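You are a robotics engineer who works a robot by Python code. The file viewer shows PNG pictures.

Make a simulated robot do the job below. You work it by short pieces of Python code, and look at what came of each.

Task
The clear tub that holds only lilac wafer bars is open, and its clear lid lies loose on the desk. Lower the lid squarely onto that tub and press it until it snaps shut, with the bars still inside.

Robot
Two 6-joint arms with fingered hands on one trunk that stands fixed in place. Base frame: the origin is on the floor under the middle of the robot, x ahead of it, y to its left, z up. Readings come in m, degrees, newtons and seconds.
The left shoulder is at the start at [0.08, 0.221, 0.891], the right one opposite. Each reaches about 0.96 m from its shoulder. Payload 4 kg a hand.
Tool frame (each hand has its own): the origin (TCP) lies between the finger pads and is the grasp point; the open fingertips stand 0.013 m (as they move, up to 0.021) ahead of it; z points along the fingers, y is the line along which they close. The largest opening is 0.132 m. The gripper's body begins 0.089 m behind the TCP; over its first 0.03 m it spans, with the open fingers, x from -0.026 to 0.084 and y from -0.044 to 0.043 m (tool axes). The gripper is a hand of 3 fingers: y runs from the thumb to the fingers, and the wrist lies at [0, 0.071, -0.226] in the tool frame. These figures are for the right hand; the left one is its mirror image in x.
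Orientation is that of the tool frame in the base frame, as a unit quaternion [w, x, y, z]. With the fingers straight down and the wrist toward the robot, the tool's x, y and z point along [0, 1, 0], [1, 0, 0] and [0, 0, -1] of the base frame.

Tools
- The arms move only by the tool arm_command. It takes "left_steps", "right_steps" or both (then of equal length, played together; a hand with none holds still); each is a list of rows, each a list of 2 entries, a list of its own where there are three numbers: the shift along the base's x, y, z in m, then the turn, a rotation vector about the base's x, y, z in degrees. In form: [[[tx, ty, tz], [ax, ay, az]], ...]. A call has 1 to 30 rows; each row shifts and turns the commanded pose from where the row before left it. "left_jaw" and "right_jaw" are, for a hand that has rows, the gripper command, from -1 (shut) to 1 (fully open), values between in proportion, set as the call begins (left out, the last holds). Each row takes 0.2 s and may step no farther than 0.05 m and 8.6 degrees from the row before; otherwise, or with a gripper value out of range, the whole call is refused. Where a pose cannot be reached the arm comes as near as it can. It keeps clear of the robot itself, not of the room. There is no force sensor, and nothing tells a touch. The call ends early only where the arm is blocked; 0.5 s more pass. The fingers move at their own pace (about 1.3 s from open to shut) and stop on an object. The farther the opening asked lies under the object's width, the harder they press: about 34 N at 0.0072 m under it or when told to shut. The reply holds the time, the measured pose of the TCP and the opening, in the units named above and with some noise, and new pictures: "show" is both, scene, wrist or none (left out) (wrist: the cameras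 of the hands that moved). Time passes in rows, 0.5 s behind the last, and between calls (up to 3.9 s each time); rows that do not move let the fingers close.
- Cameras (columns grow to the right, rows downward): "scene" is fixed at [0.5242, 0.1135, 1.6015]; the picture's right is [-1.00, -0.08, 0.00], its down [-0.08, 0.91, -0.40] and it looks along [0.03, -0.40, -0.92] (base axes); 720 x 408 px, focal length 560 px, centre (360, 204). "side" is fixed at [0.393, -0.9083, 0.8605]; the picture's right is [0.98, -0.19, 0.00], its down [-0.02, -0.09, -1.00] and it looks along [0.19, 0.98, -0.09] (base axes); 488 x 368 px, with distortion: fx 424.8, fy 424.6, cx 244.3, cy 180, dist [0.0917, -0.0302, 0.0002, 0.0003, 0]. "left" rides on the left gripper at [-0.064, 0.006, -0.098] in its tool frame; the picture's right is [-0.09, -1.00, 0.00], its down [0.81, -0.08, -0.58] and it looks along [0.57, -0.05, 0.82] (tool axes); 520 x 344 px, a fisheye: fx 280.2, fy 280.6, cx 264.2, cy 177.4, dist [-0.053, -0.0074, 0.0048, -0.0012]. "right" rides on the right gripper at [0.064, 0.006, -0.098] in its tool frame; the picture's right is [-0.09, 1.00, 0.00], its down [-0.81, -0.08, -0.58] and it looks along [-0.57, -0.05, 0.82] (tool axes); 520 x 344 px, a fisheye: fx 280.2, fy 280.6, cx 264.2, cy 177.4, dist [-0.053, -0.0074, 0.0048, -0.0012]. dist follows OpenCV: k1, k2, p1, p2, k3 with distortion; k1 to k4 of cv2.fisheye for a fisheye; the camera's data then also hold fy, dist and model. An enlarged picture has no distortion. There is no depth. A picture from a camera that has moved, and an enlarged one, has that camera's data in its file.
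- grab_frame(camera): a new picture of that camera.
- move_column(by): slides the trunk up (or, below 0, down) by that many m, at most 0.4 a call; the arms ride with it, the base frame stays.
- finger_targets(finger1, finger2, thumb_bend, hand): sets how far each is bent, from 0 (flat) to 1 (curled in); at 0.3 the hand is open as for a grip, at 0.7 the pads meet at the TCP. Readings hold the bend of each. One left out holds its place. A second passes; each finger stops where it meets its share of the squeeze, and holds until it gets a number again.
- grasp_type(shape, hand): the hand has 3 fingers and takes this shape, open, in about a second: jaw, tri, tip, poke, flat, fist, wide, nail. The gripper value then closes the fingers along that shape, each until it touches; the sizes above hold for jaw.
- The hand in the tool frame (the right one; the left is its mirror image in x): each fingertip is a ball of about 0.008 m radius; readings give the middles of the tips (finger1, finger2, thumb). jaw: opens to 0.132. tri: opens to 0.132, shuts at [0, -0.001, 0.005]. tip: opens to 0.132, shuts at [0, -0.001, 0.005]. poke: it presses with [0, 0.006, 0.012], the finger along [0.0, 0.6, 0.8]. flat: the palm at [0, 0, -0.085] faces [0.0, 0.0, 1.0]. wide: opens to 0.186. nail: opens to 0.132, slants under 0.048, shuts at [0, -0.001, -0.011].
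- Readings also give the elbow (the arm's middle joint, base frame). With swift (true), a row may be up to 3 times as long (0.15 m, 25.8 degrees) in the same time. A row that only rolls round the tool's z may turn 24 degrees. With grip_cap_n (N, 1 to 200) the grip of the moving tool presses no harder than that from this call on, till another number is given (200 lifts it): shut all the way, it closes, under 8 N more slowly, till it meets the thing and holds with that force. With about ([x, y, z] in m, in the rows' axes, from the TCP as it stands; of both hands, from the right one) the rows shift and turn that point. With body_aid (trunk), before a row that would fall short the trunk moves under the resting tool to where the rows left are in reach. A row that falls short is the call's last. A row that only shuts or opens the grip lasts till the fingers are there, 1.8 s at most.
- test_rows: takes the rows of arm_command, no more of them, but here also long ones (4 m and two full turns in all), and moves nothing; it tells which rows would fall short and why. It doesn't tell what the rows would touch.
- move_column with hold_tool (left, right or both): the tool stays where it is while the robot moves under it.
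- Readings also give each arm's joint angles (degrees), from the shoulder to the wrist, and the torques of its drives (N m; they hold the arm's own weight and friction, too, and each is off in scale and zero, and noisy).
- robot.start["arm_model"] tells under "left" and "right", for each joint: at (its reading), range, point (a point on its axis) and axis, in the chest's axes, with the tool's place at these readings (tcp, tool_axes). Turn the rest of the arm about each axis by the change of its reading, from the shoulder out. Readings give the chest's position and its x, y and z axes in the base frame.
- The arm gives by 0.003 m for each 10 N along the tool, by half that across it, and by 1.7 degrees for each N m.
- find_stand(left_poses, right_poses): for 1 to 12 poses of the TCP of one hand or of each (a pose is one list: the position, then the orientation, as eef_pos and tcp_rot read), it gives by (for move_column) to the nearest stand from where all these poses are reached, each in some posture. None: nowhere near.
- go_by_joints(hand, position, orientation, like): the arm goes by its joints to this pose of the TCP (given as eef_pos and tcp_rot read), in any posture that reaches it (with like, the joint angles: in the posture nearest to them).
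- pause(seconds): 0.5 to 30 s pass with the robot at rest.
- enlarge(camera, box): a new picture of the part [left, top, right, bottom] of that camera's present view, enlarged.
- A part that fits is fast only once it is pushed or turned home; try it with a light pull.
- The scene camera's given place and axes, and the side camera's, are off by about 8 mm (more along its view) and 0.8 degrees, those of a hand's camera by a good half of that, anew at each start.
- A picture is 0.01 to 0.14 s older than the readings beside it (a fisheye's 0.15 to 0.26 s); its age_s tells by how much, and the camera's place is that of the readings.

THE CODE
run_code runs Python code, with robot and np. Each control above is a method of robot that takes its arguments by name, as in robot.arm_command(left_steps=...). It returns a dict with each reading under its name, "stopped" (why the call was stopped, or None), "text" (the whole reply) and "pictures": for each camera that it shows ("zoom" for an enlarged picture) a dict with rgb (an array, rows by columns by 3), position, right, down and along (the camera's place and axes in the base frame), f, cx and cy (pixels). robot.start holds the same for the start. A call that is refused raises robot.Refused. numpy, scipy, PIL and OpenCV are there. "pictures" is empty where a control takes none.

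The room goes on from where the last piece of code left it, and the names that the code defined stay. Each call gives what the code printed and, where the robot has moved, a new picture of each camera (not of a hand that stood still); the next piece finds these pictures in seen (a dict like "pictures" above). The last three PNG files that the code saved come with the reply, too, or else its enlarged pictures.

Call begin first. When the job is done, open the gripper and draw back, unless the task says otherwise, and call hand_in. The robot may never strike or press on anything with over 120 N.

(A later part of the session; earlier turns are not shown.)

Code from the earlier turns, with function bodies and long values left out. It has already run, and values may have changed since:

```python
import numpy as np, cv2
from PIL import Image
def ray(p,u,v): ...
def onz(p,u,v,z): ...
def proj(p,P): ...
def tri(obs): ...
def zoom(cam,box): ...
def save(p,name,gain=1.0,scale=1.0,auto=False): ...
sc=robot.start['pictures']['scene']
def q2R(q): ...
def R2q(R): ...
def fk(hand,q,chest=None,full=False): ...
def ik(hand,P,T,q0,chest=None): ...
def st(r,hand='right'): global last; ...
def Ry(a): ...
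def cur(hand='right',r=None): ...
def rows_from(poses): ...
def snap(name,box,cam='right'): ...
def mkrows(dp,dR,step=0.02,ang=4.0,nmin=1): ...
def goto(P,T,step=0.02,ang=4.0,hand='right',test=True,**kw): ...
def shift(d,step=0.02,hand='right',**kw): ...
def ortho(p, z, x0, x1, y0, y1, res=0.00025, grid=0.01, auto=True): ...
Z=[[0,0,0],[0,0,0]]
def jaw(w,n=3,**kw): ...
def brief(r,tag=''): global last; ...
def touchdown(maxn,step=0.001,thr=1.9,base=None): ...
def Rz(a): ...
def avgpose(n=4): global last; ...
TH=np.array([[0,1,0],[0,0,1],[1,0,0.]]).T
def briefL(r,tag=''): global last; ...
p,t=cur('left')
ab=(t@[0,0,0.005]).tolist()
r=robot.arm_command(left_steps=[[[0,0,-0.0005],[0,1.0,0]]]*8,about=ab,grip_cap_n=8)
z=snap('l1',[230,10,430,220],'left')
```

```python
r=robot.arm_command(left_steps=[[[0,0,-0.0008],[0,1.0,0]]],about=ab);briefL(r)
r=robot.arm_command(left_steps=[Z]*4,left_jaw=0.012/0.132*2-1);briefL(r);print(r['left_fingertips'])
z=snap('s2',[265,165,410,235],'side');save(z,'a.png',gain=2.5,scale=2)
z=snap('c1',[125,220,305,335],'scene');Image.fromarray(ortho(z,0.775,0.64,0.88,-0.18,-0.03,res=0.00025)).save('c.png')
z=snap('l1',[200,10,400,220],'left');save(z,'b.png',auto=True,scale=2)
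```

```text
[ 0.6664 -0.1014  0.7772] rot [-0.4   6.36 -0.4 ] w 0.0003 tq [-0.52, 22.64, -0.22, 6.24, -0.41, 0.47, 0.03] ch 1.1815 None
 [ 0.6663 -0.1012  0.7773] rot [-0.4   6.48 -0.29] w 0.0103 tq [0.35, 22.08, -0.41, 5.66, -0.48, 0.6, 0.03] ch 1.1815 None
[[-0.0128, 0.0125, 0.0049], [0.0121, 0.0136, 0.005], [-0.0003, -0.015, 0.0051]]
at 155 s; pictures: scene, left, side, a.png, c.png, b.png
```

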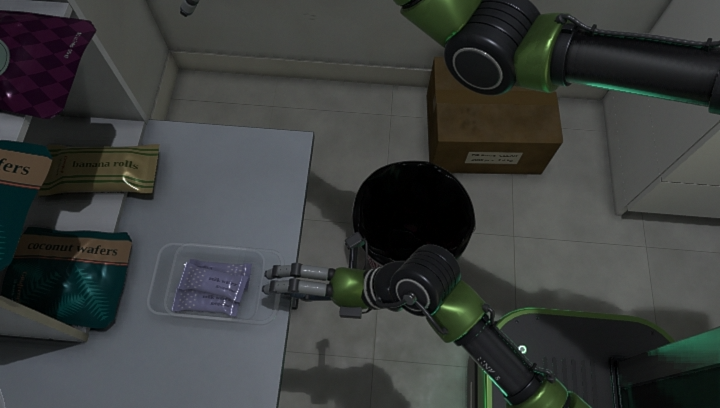

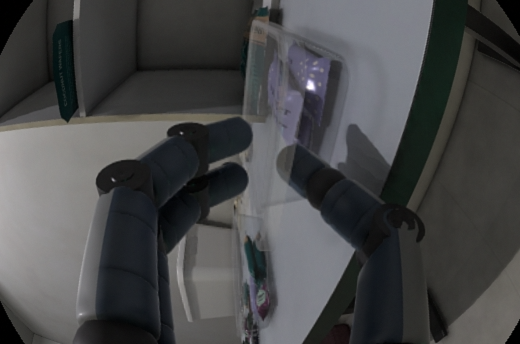

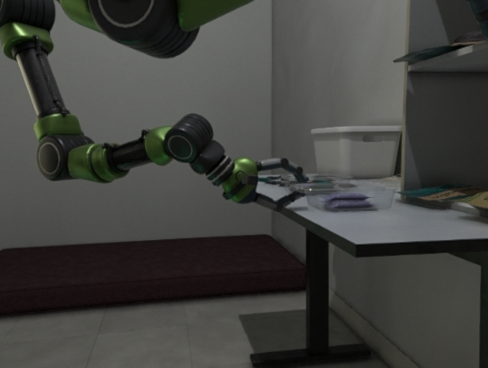

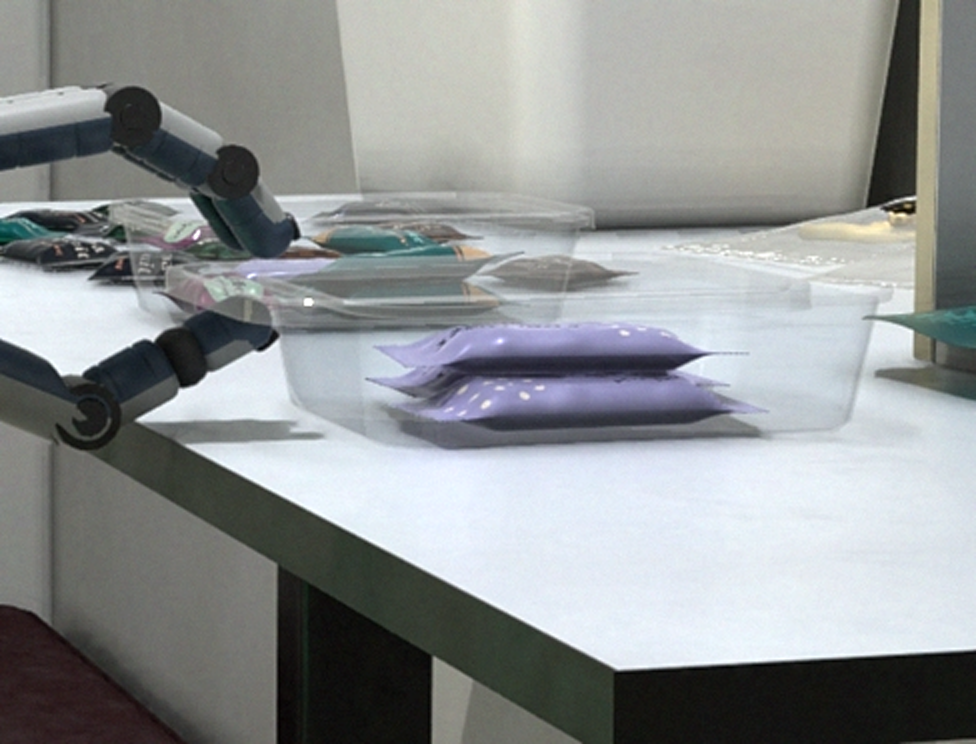

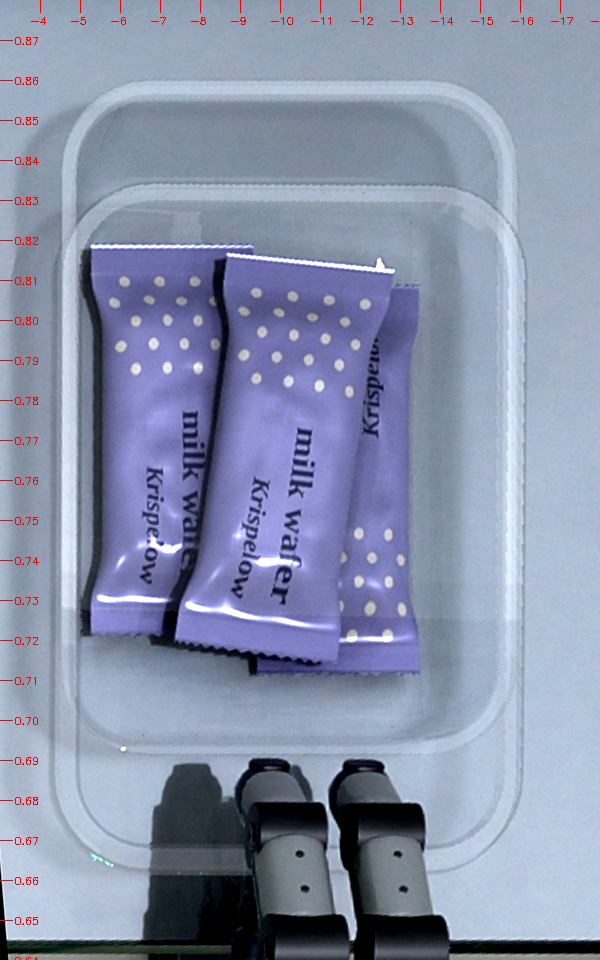

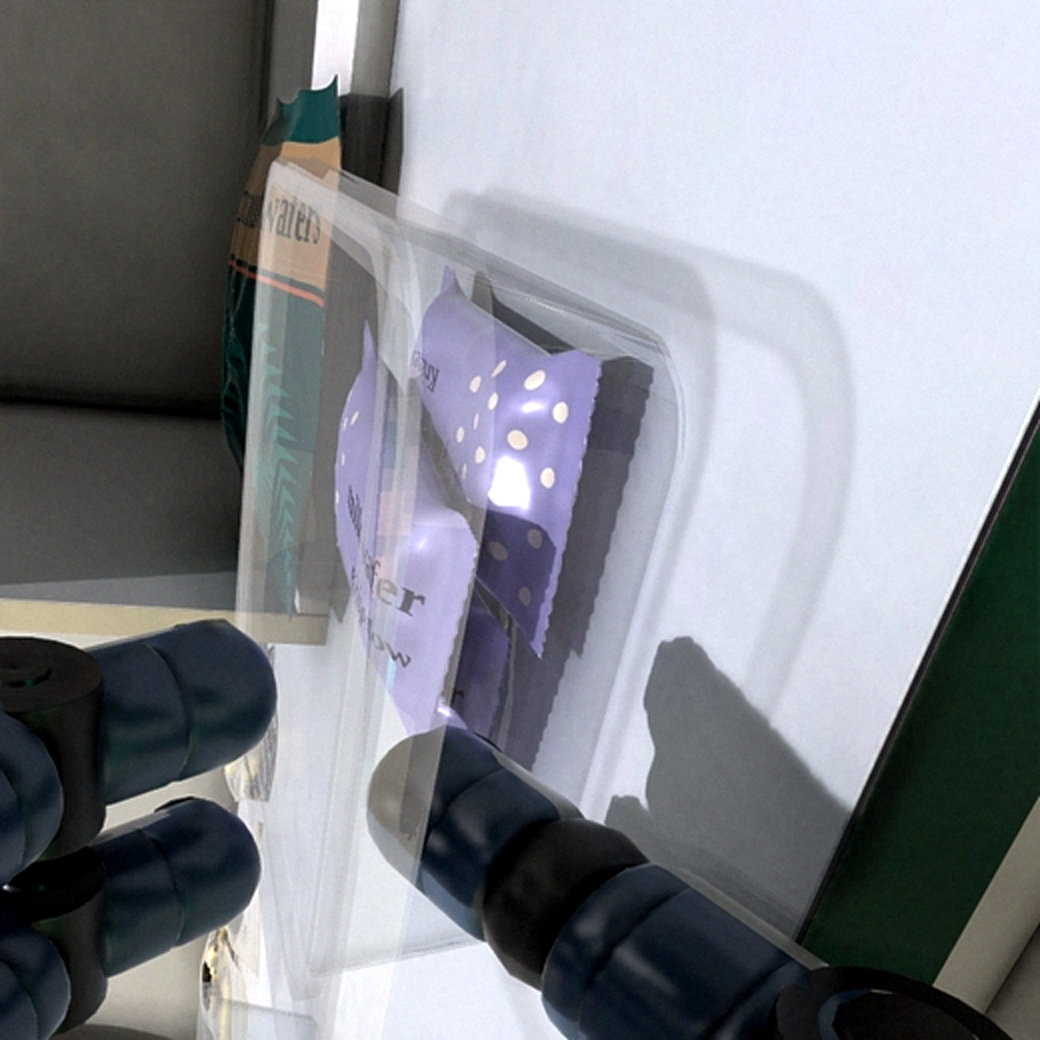

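```python
r=robot.arm_command(left_steps=[[[0,0,-0.0008],[0,1.0,0]]]*2,about=ab);briefL(r)
z=snap('s2',[265,165,410,235],'side');save(z,'b.png',gain=2.5,scale=2)
r=robot.arm_command(left_steps=[[[-0.002,0,-0.0002],[0,0,0]]]*5+[[[-0.004,0,0],[0,0,0]]]*5);briefL(r)
z=snap('s2',[265,165,410,235],'side');save(z,'a.png',gain=2.5,scale=2)
z=snap('c1',[125,220,305,335],'scene');Image.fromarray(ortho(z,0.775,0.63,0.88,-0.18,-0.03,res=0.00025)).save('c.png')
```

```text
[ 0.6655 -0.1011  0.7768] rot [ 0.06  8.55 -0.29] w 0.0103 tq [0.0, 22.59, -0.07, 6.48, -0.55, 0.62, 0.06] ch 1.1814 None
 [ 0.6353 -0.1025  0.7753] rot [-0.06  8.66 -0.4 ] w 0.0103 tq [-0.23, 20.47, -0.15, 6.03, -0.56, 0.61, 0.06] ch 1.1815 None
at 158 s; pictures: scene, left, side, b.png, a.png, c.png
```

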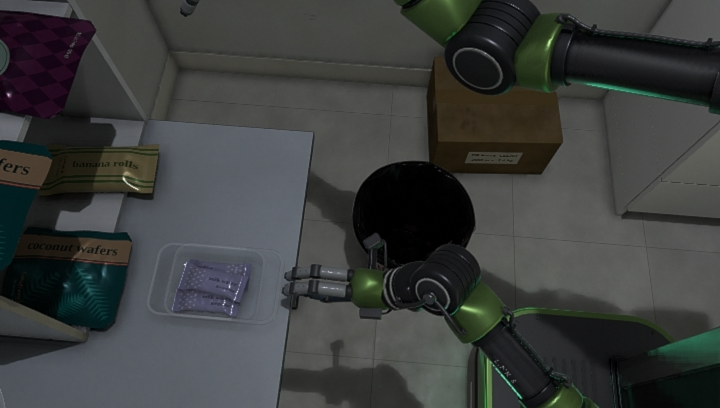

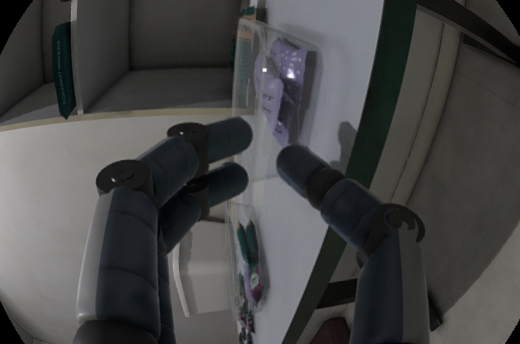

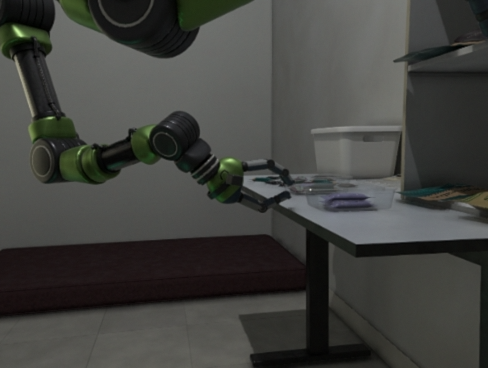

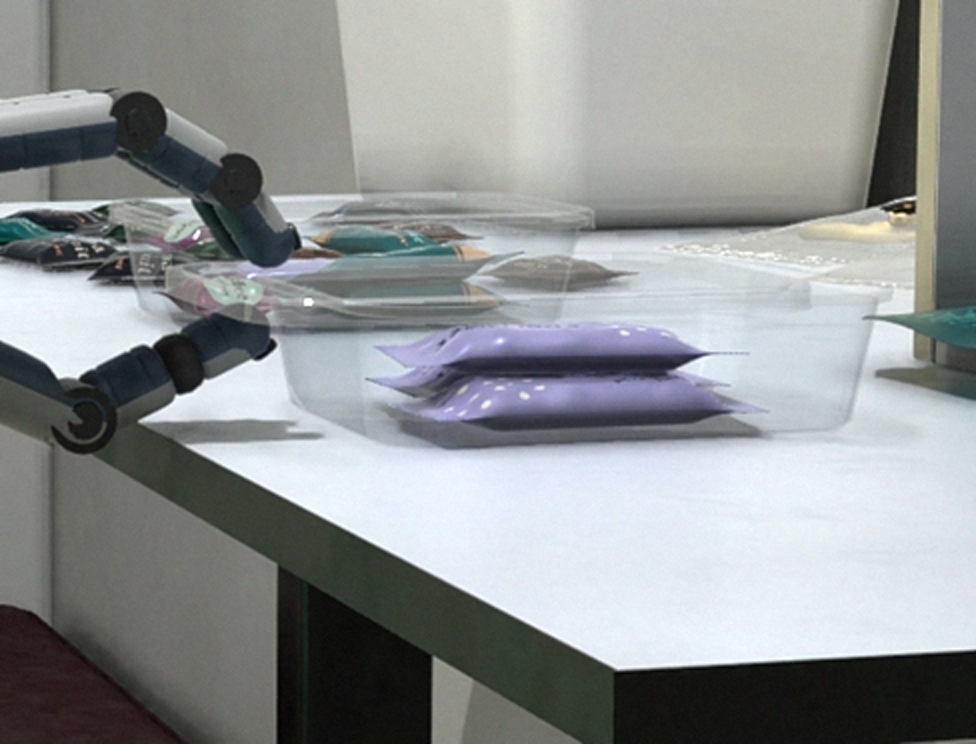

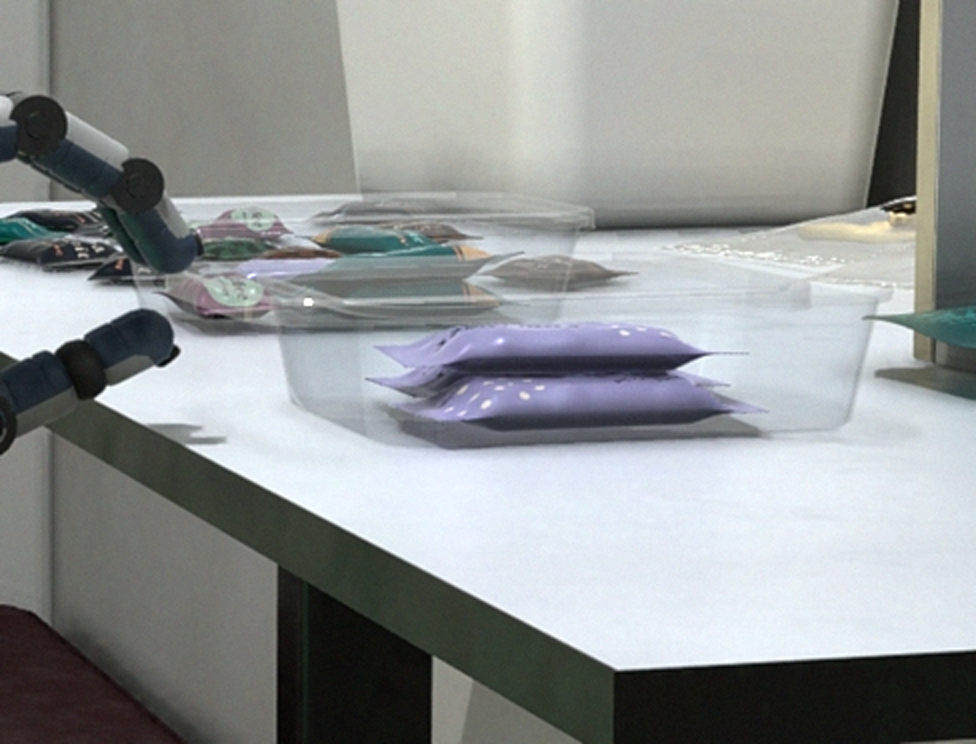

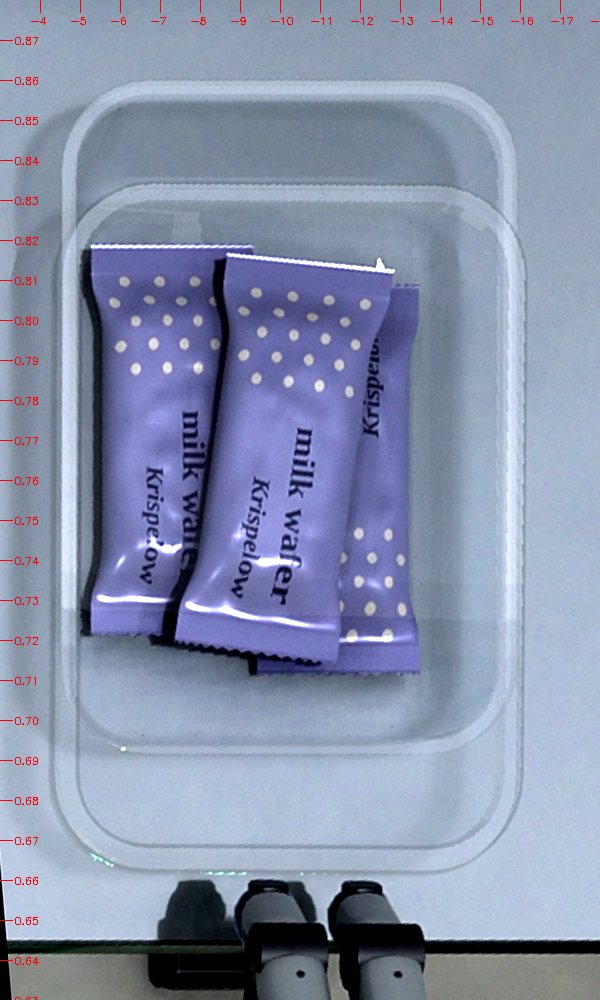

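```python
p,t=cur('left')
Tp=Ry(50)@TH
rows=mkrows(np.array([-0.02,0,0.005]),np.eye(3),0.007)+mkrows(np.array([0.628,-0.098,0.7645])-p-np.array([-0.02,0,0.005]),Tp@t.T,0.005,3)
tx=robot.test_rows(left_steps=rows)['text'];print(tx)
if 'every row' in tx:
    r=robot.arm_command(left_steps=rows[:3]);briefL(r)
    r=robot.arm_command(left_steps=rows[3:],left_jaw=-0.99);briefL(r);print(r['left_joint angles'],r['left_fingertips'])
    z=snap('s2',[265,165,410,235],'side');save(z,'a.png',gain=2.5,scale=2)
    z=snap('c1',[125,220,305,335],'scene');Image.fromarray(ortho(z,0.775,0.63,0.88,-0.18,-0.03,res=0.00025)).save('c.png')
```

```text
every row is in reach
left fingertips at the last pose, as now bent (base frame): [[0.641, -0.11, 0.768], [0.642, -0.086, 0.769], [0.62, -0.098, 0.75]]
 [ 0.6136 -0.1021  0.7794] rot [-0.06  8.66 -0.4 ] w 0.0103 tq [-0.13, 19.36, -0.26, 6.21, -0.66, 0.5, 0.1] ch 1.1815 None
 [ 0.6278 -0.098   0.7641] rot [ 0.18 49.87  0.18] w 0.0002 tq [0.71, 26.54, 0.04, 5.67, 0.04, 0.27, 0.06] ch 1.1815 None
[-35.1, 31.0, 0.0, 83.2, -0.3, -113.8, 35.0] [[-0.0119, 0.0052, 0.0047], [0.012, 0.0041, 0.0046], [-0.0007, -0.0028, 0.0036]]
at 163 s; pictures: scene, left, side, a.png, c.png
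```

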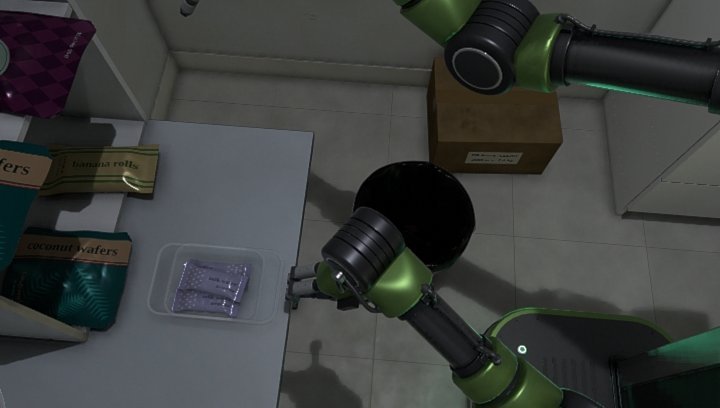

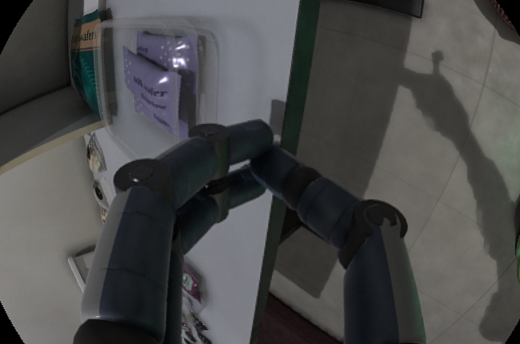

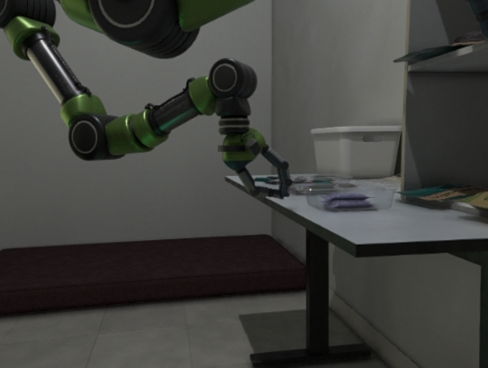

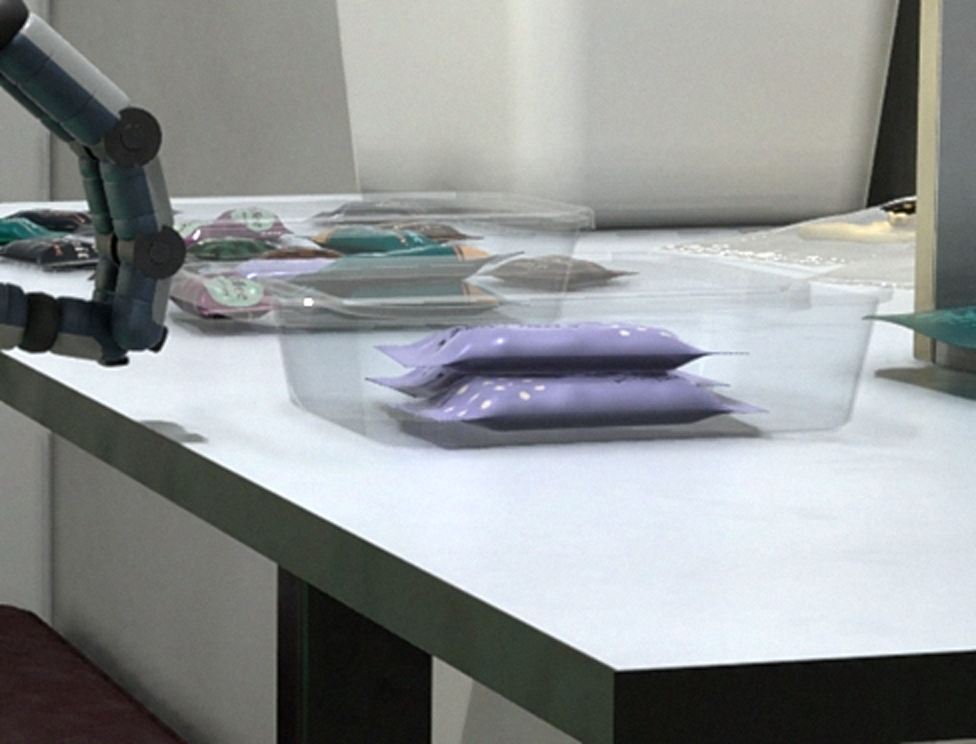

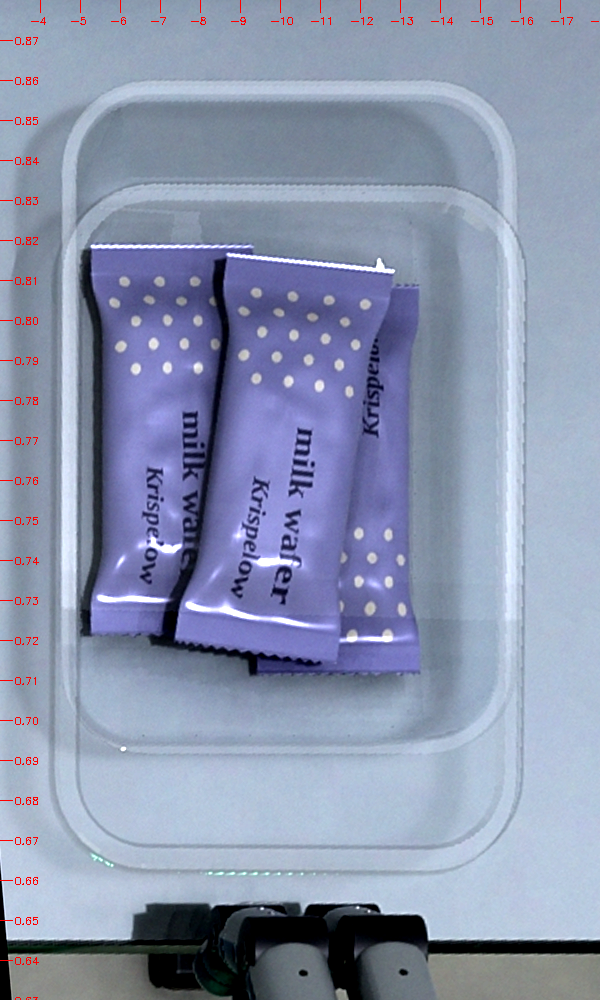

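```python
def look(x0=0.63):
    z=snap('s2',[265,165,410,235],'side');save(z,'a.png',gain=2.5,scale=2)
    z=snap('c1',[125,220,305,335],'scene');Image.fromarray(ortho(z,0.775,x0,0.88,-0.18,-0.03,res=0.00025)).save('c.png')
r=robot.arm_command(left_steps=[[[0.003,-0.0002,0.001],[0,-0.7,0]]]*3+[[[0.0016,0,0],[0,0,0]]]*10);briefL(r)
look()
```

```text
[ 0.6537 -0.0981  0.7668] rot [ 0.12 47.69  0.12] w 0.0002 tq [0.54, 27.09, -0.66, 5.82, -0.01, 0.2, 0.09] ch 1.1814 None
at 166 s; pictures: scene, left, side, a.png, c.png
```

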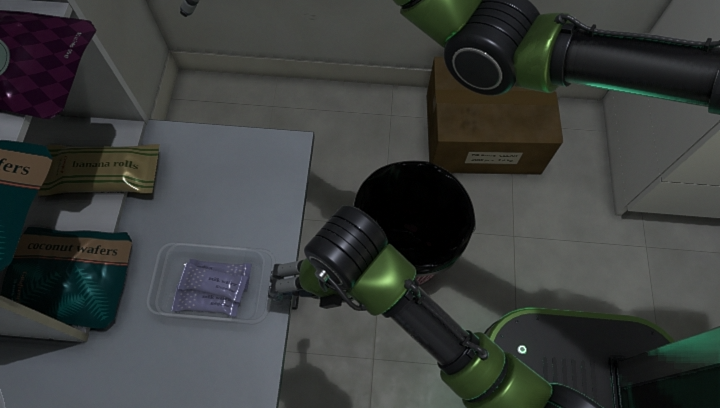

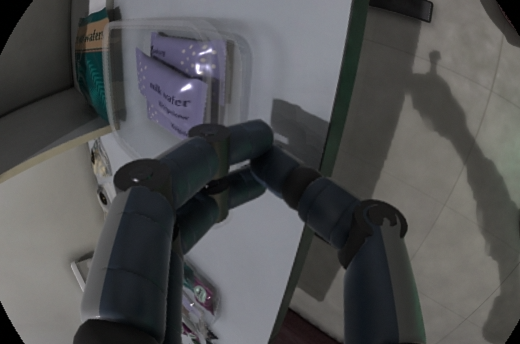

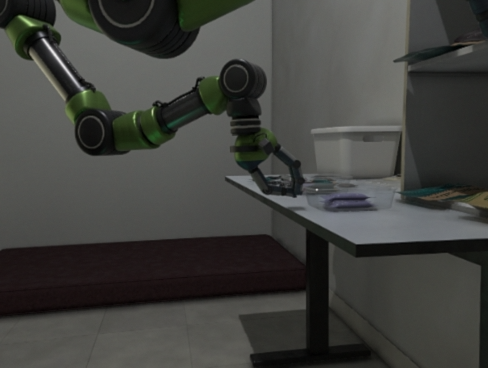

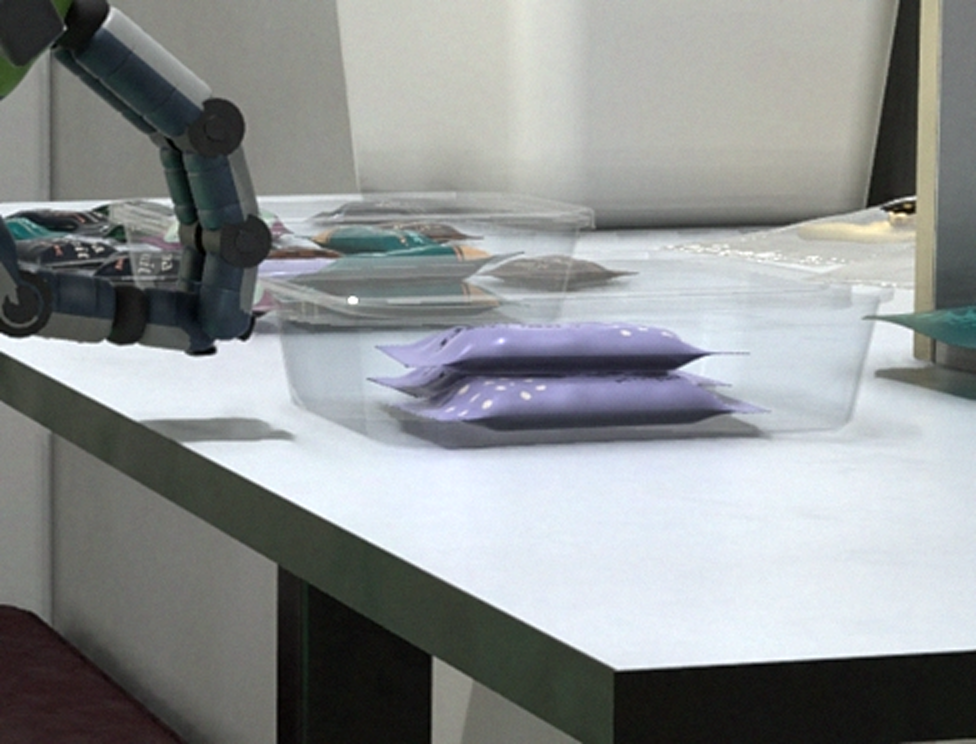

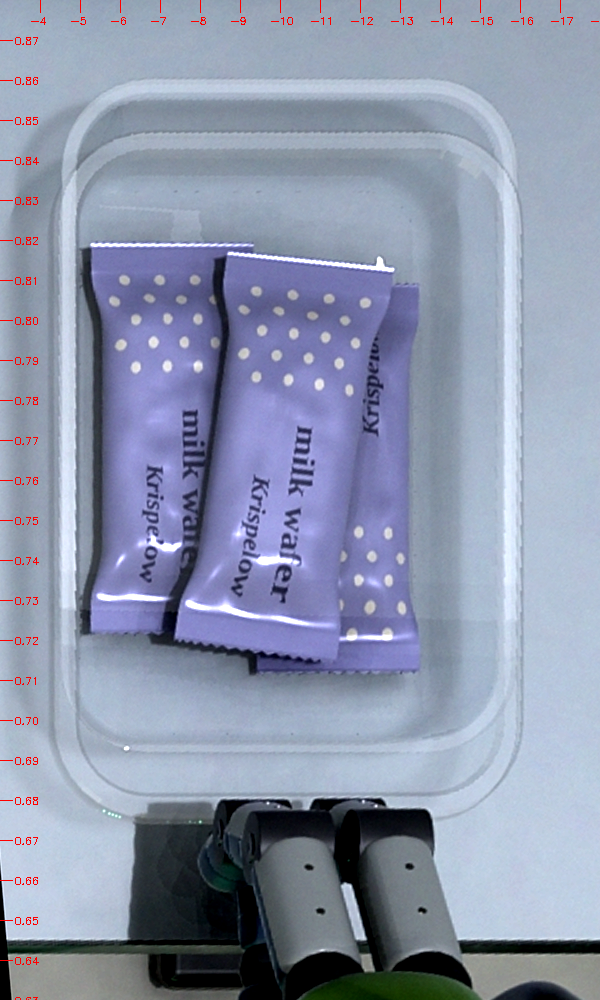

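```python
r=robot.arm_command(left_steps=[[[0.001,-0.00008,0],[0,0,0]]]*10);briefL(r)
look(0.65)
z=snap('c2',[138,232,218,277],'scene');z2=snap('c3',[138,280,218,325],'scene')
Image.fromarray(np.hstack([ortho(z,0.775,0.80,0.875,-0.17,-0.10,res=0.0001),ortho(z2,0.775,0.80,0.875,-0.10,-0.035,res=0.0001)])).save('b.png')
```

```text
[ 0.6626 -0.0987  0.7658] rot [ 0.12 47.69  0.12] w 0.0002 tq [0.97, 29.32, -0.4, 5.48, -0.02, 0.31, 0.05] ch 1.1814 None
at 168 s; pictures: scene, left, side, a.png, c.png, b.png
```

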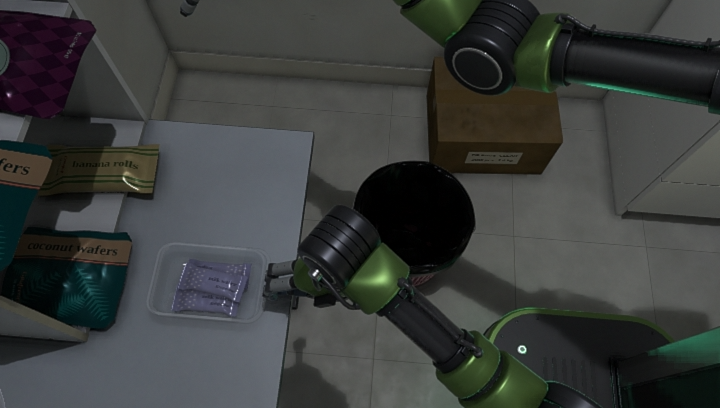

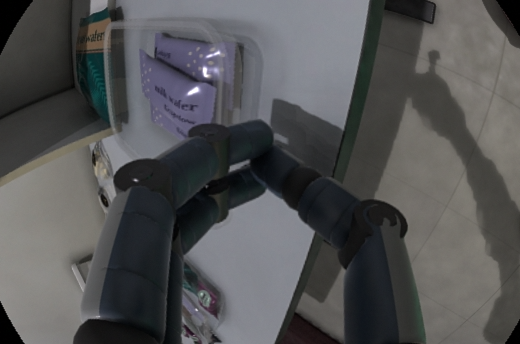

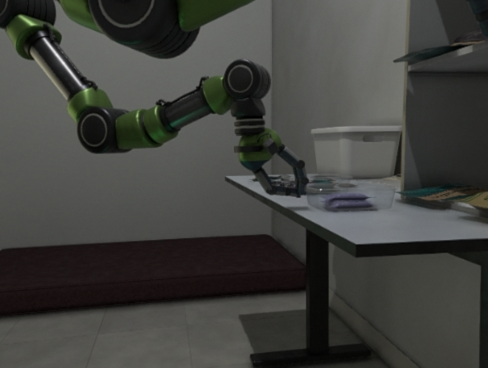

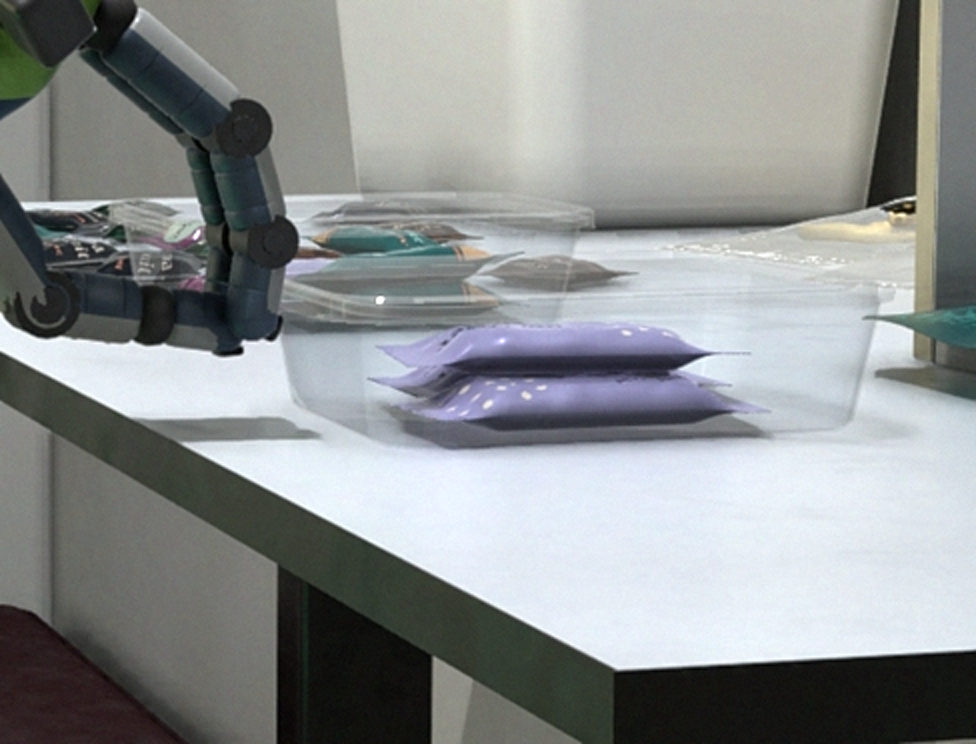

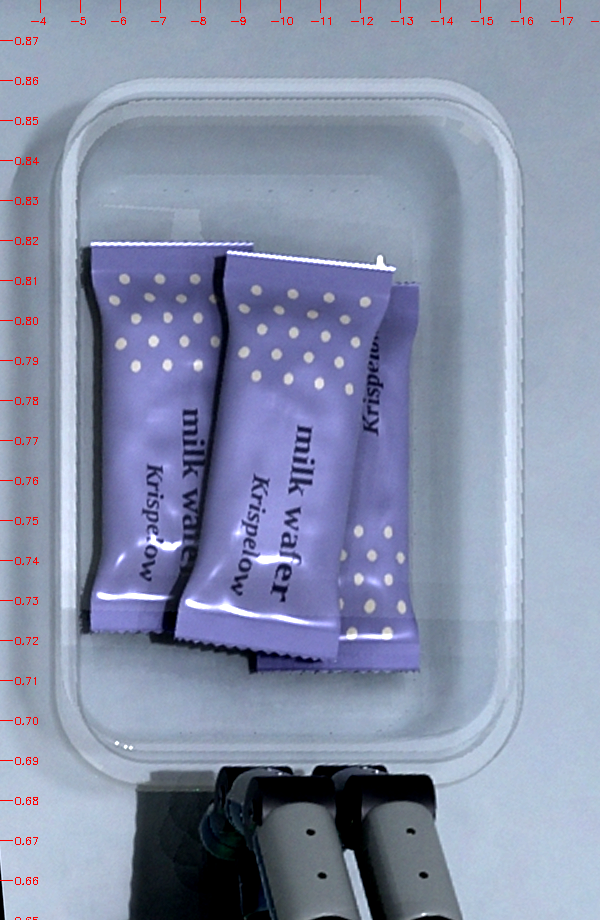

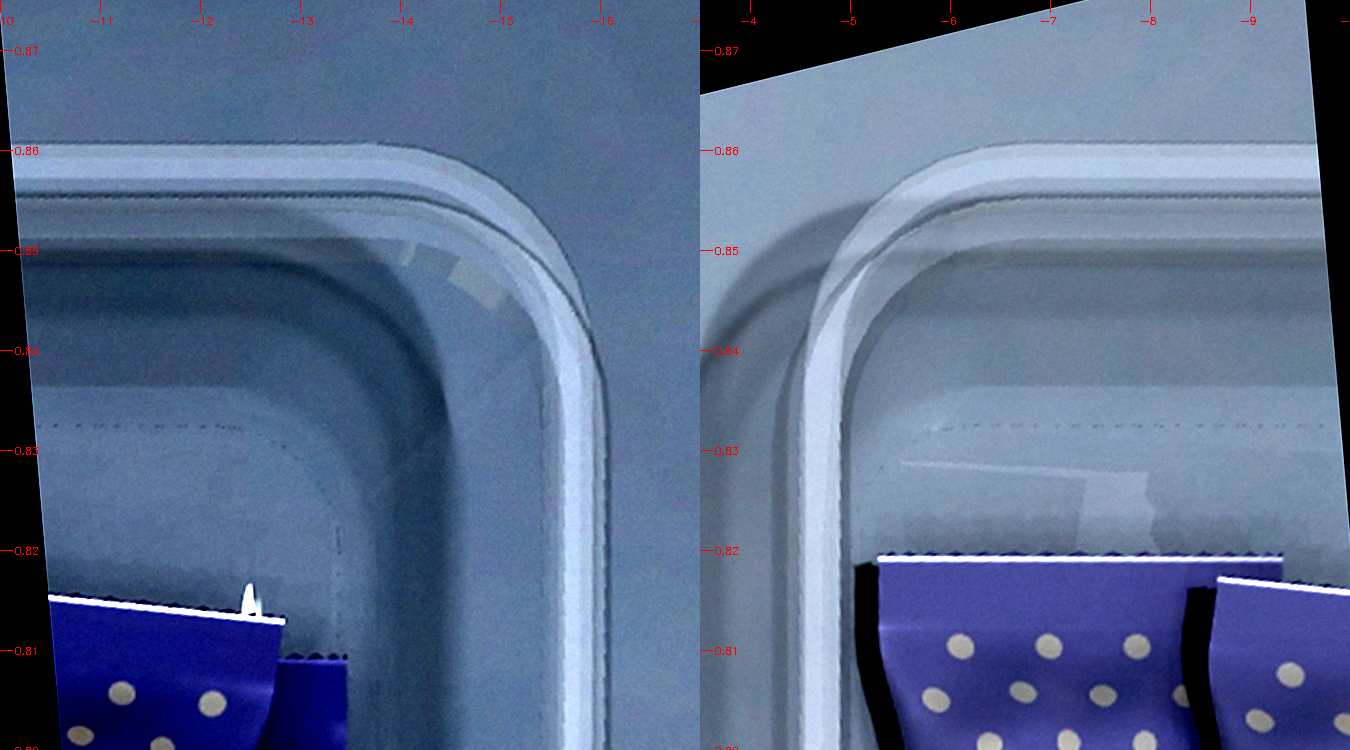

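```python
def corners(zz=0.775):
    ims=[]
    for (x0,x1) in ((0.825,0.875),(0.675,0.725)):
        row=[]
        for (y0,y1) in ((-0.085,-0.035),(-0.17,-0.12)):
            c=proj(sc,[(x0+x1)/2,(y0+y1)/2,zz])[0]
            z=zoom('scene',[int(c[0]-40),int(c[1]-23),int(c[0]+40),int(c[1]+23)])
            row.append(ortho(z,zz,x0,x1,y0,y1,res=0.0001)[:500,:500])
        ims.append(np.hstack(row))
    Image.fromarray(np.vstack(ims)).save('b.png')
r=robot.arm_command(left_steps=[[[0.0007,-0.00012,0],[0,0,0]]]*9);briefL(r)
look(0.65);corners()
```

```text
[ 0.669  -0.1013  0.7685] rot [ 0.12 47.69  0.12] w 0.0002 tq [0.08, 29.27, -0.77, 5.89, -0.1, 0.39, 0.11] ch 1.1815 None
at 170 s; pictures: scene, left, side, a.png, c.png, b.png
```

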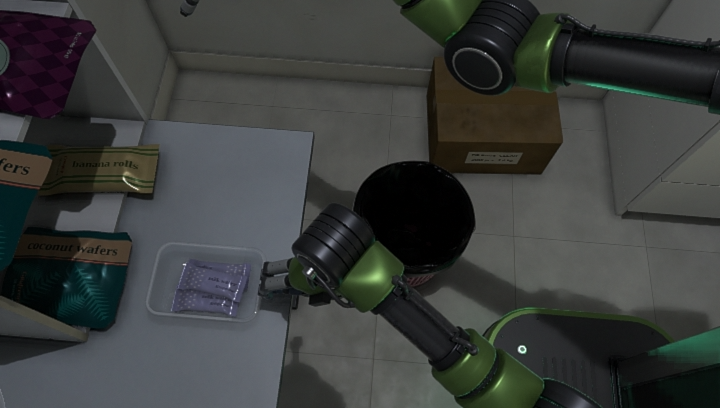

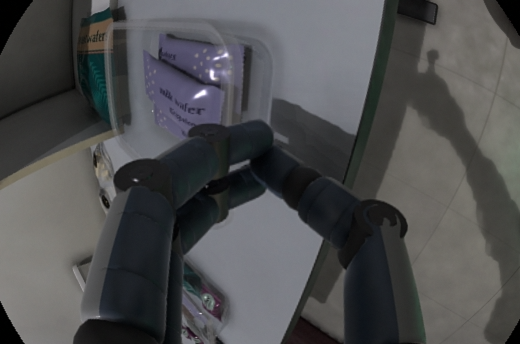

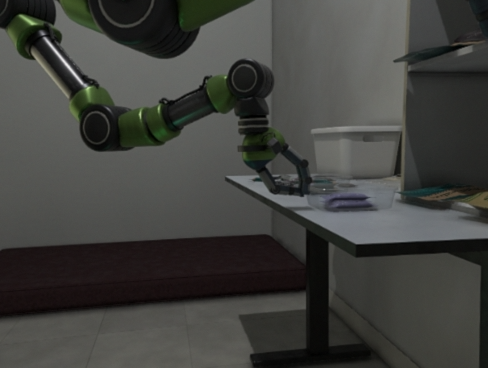

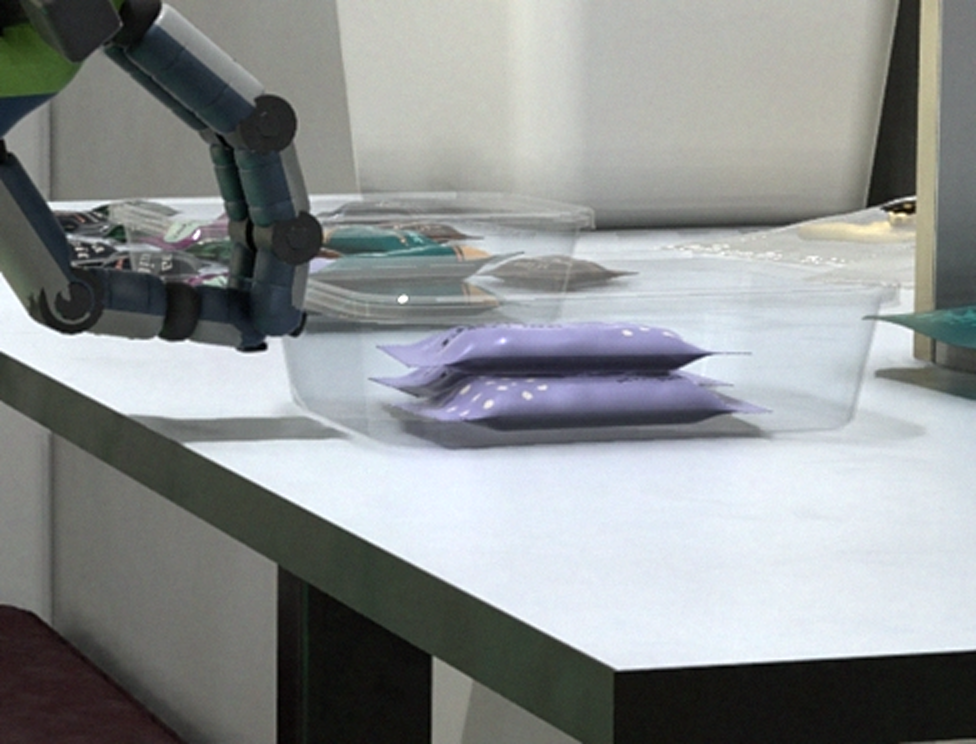

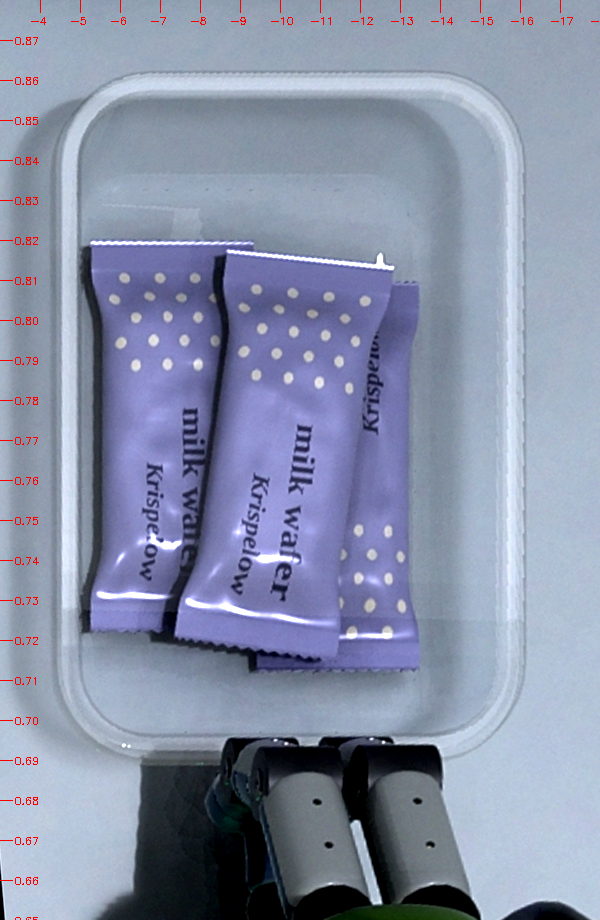

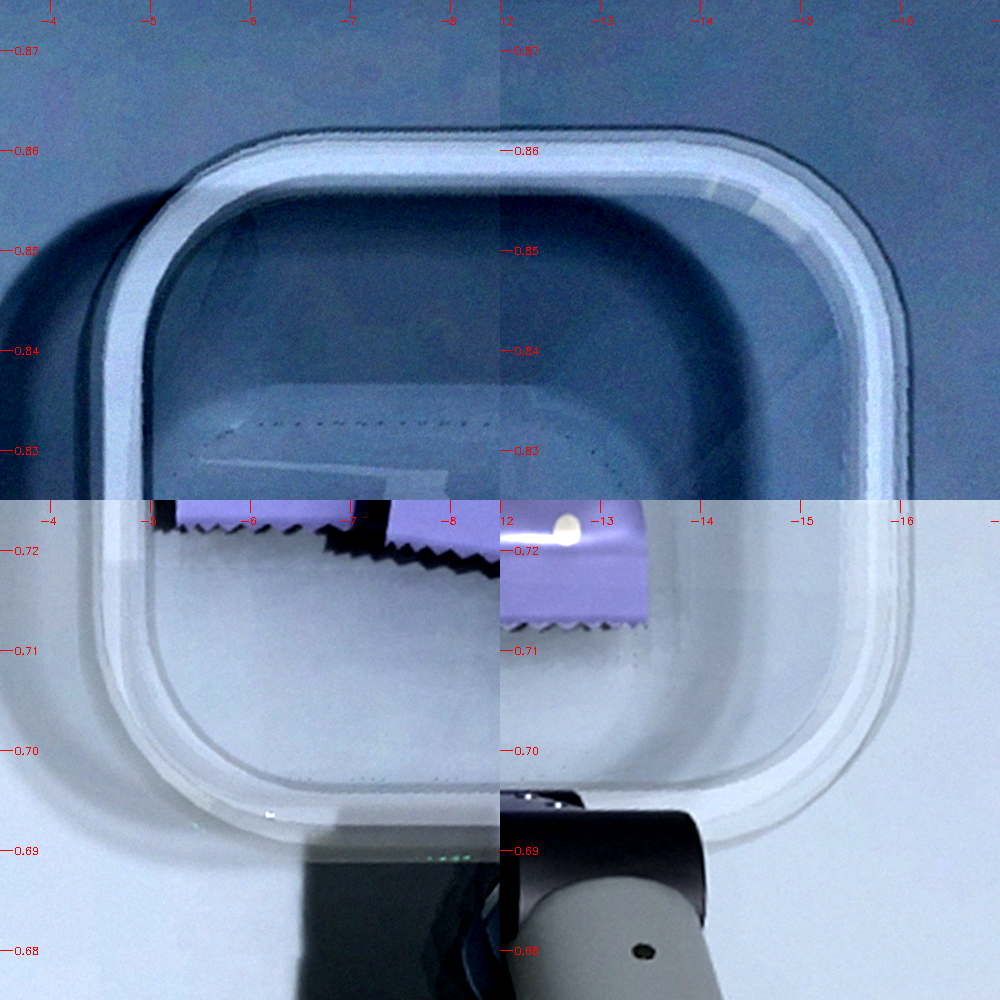

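```python
r=robot.arm_command(left_steps=[[[0.0004,-0.00005,0],[0,0,0]]]*3);briefL(r)
r=robot.arm_command(left_steps=[[[-0.002,0,0],[0,0,0]]]*3+[[[-0.008,0,0.002],[0,-1.5,0]]]*8);briefL(r)
look(0.65);corners()
p,t=cur('left')
rowsL=mkrows(np.array([0.53,0.25,0.76])-p,Ry(30)@TH@t.T,0.025,3)
print(robot.test_rows(left_steps=rowsL)['text'])
```

```text
[ 0.6684 -0.101   0.7673] rot [ 0.12 47.69  0.12] w 0.0002 tq [0.35, 29.67, -0.28, 5.04, 0.03, 0.33, 0.03] ch 1.1815 None
 [ 0.6001 -0.0997  0.7839] rot [-0.06 35.71  0.41] w 0.0002 tq [-0.46, 22.48, -0.09, 5.4, -0.29, 0.46, 0.15] ch 1.1815 None
every row is in reach
left fingertips at the last pose, as now bent (base frame): [[0.536, 0.237, 0.761], [0.536, 0.261, 0.76], [0.531, 0.249, 0.755]]
at 174 s; pictures: scene, left, side, a.png, c.png, b.png
```

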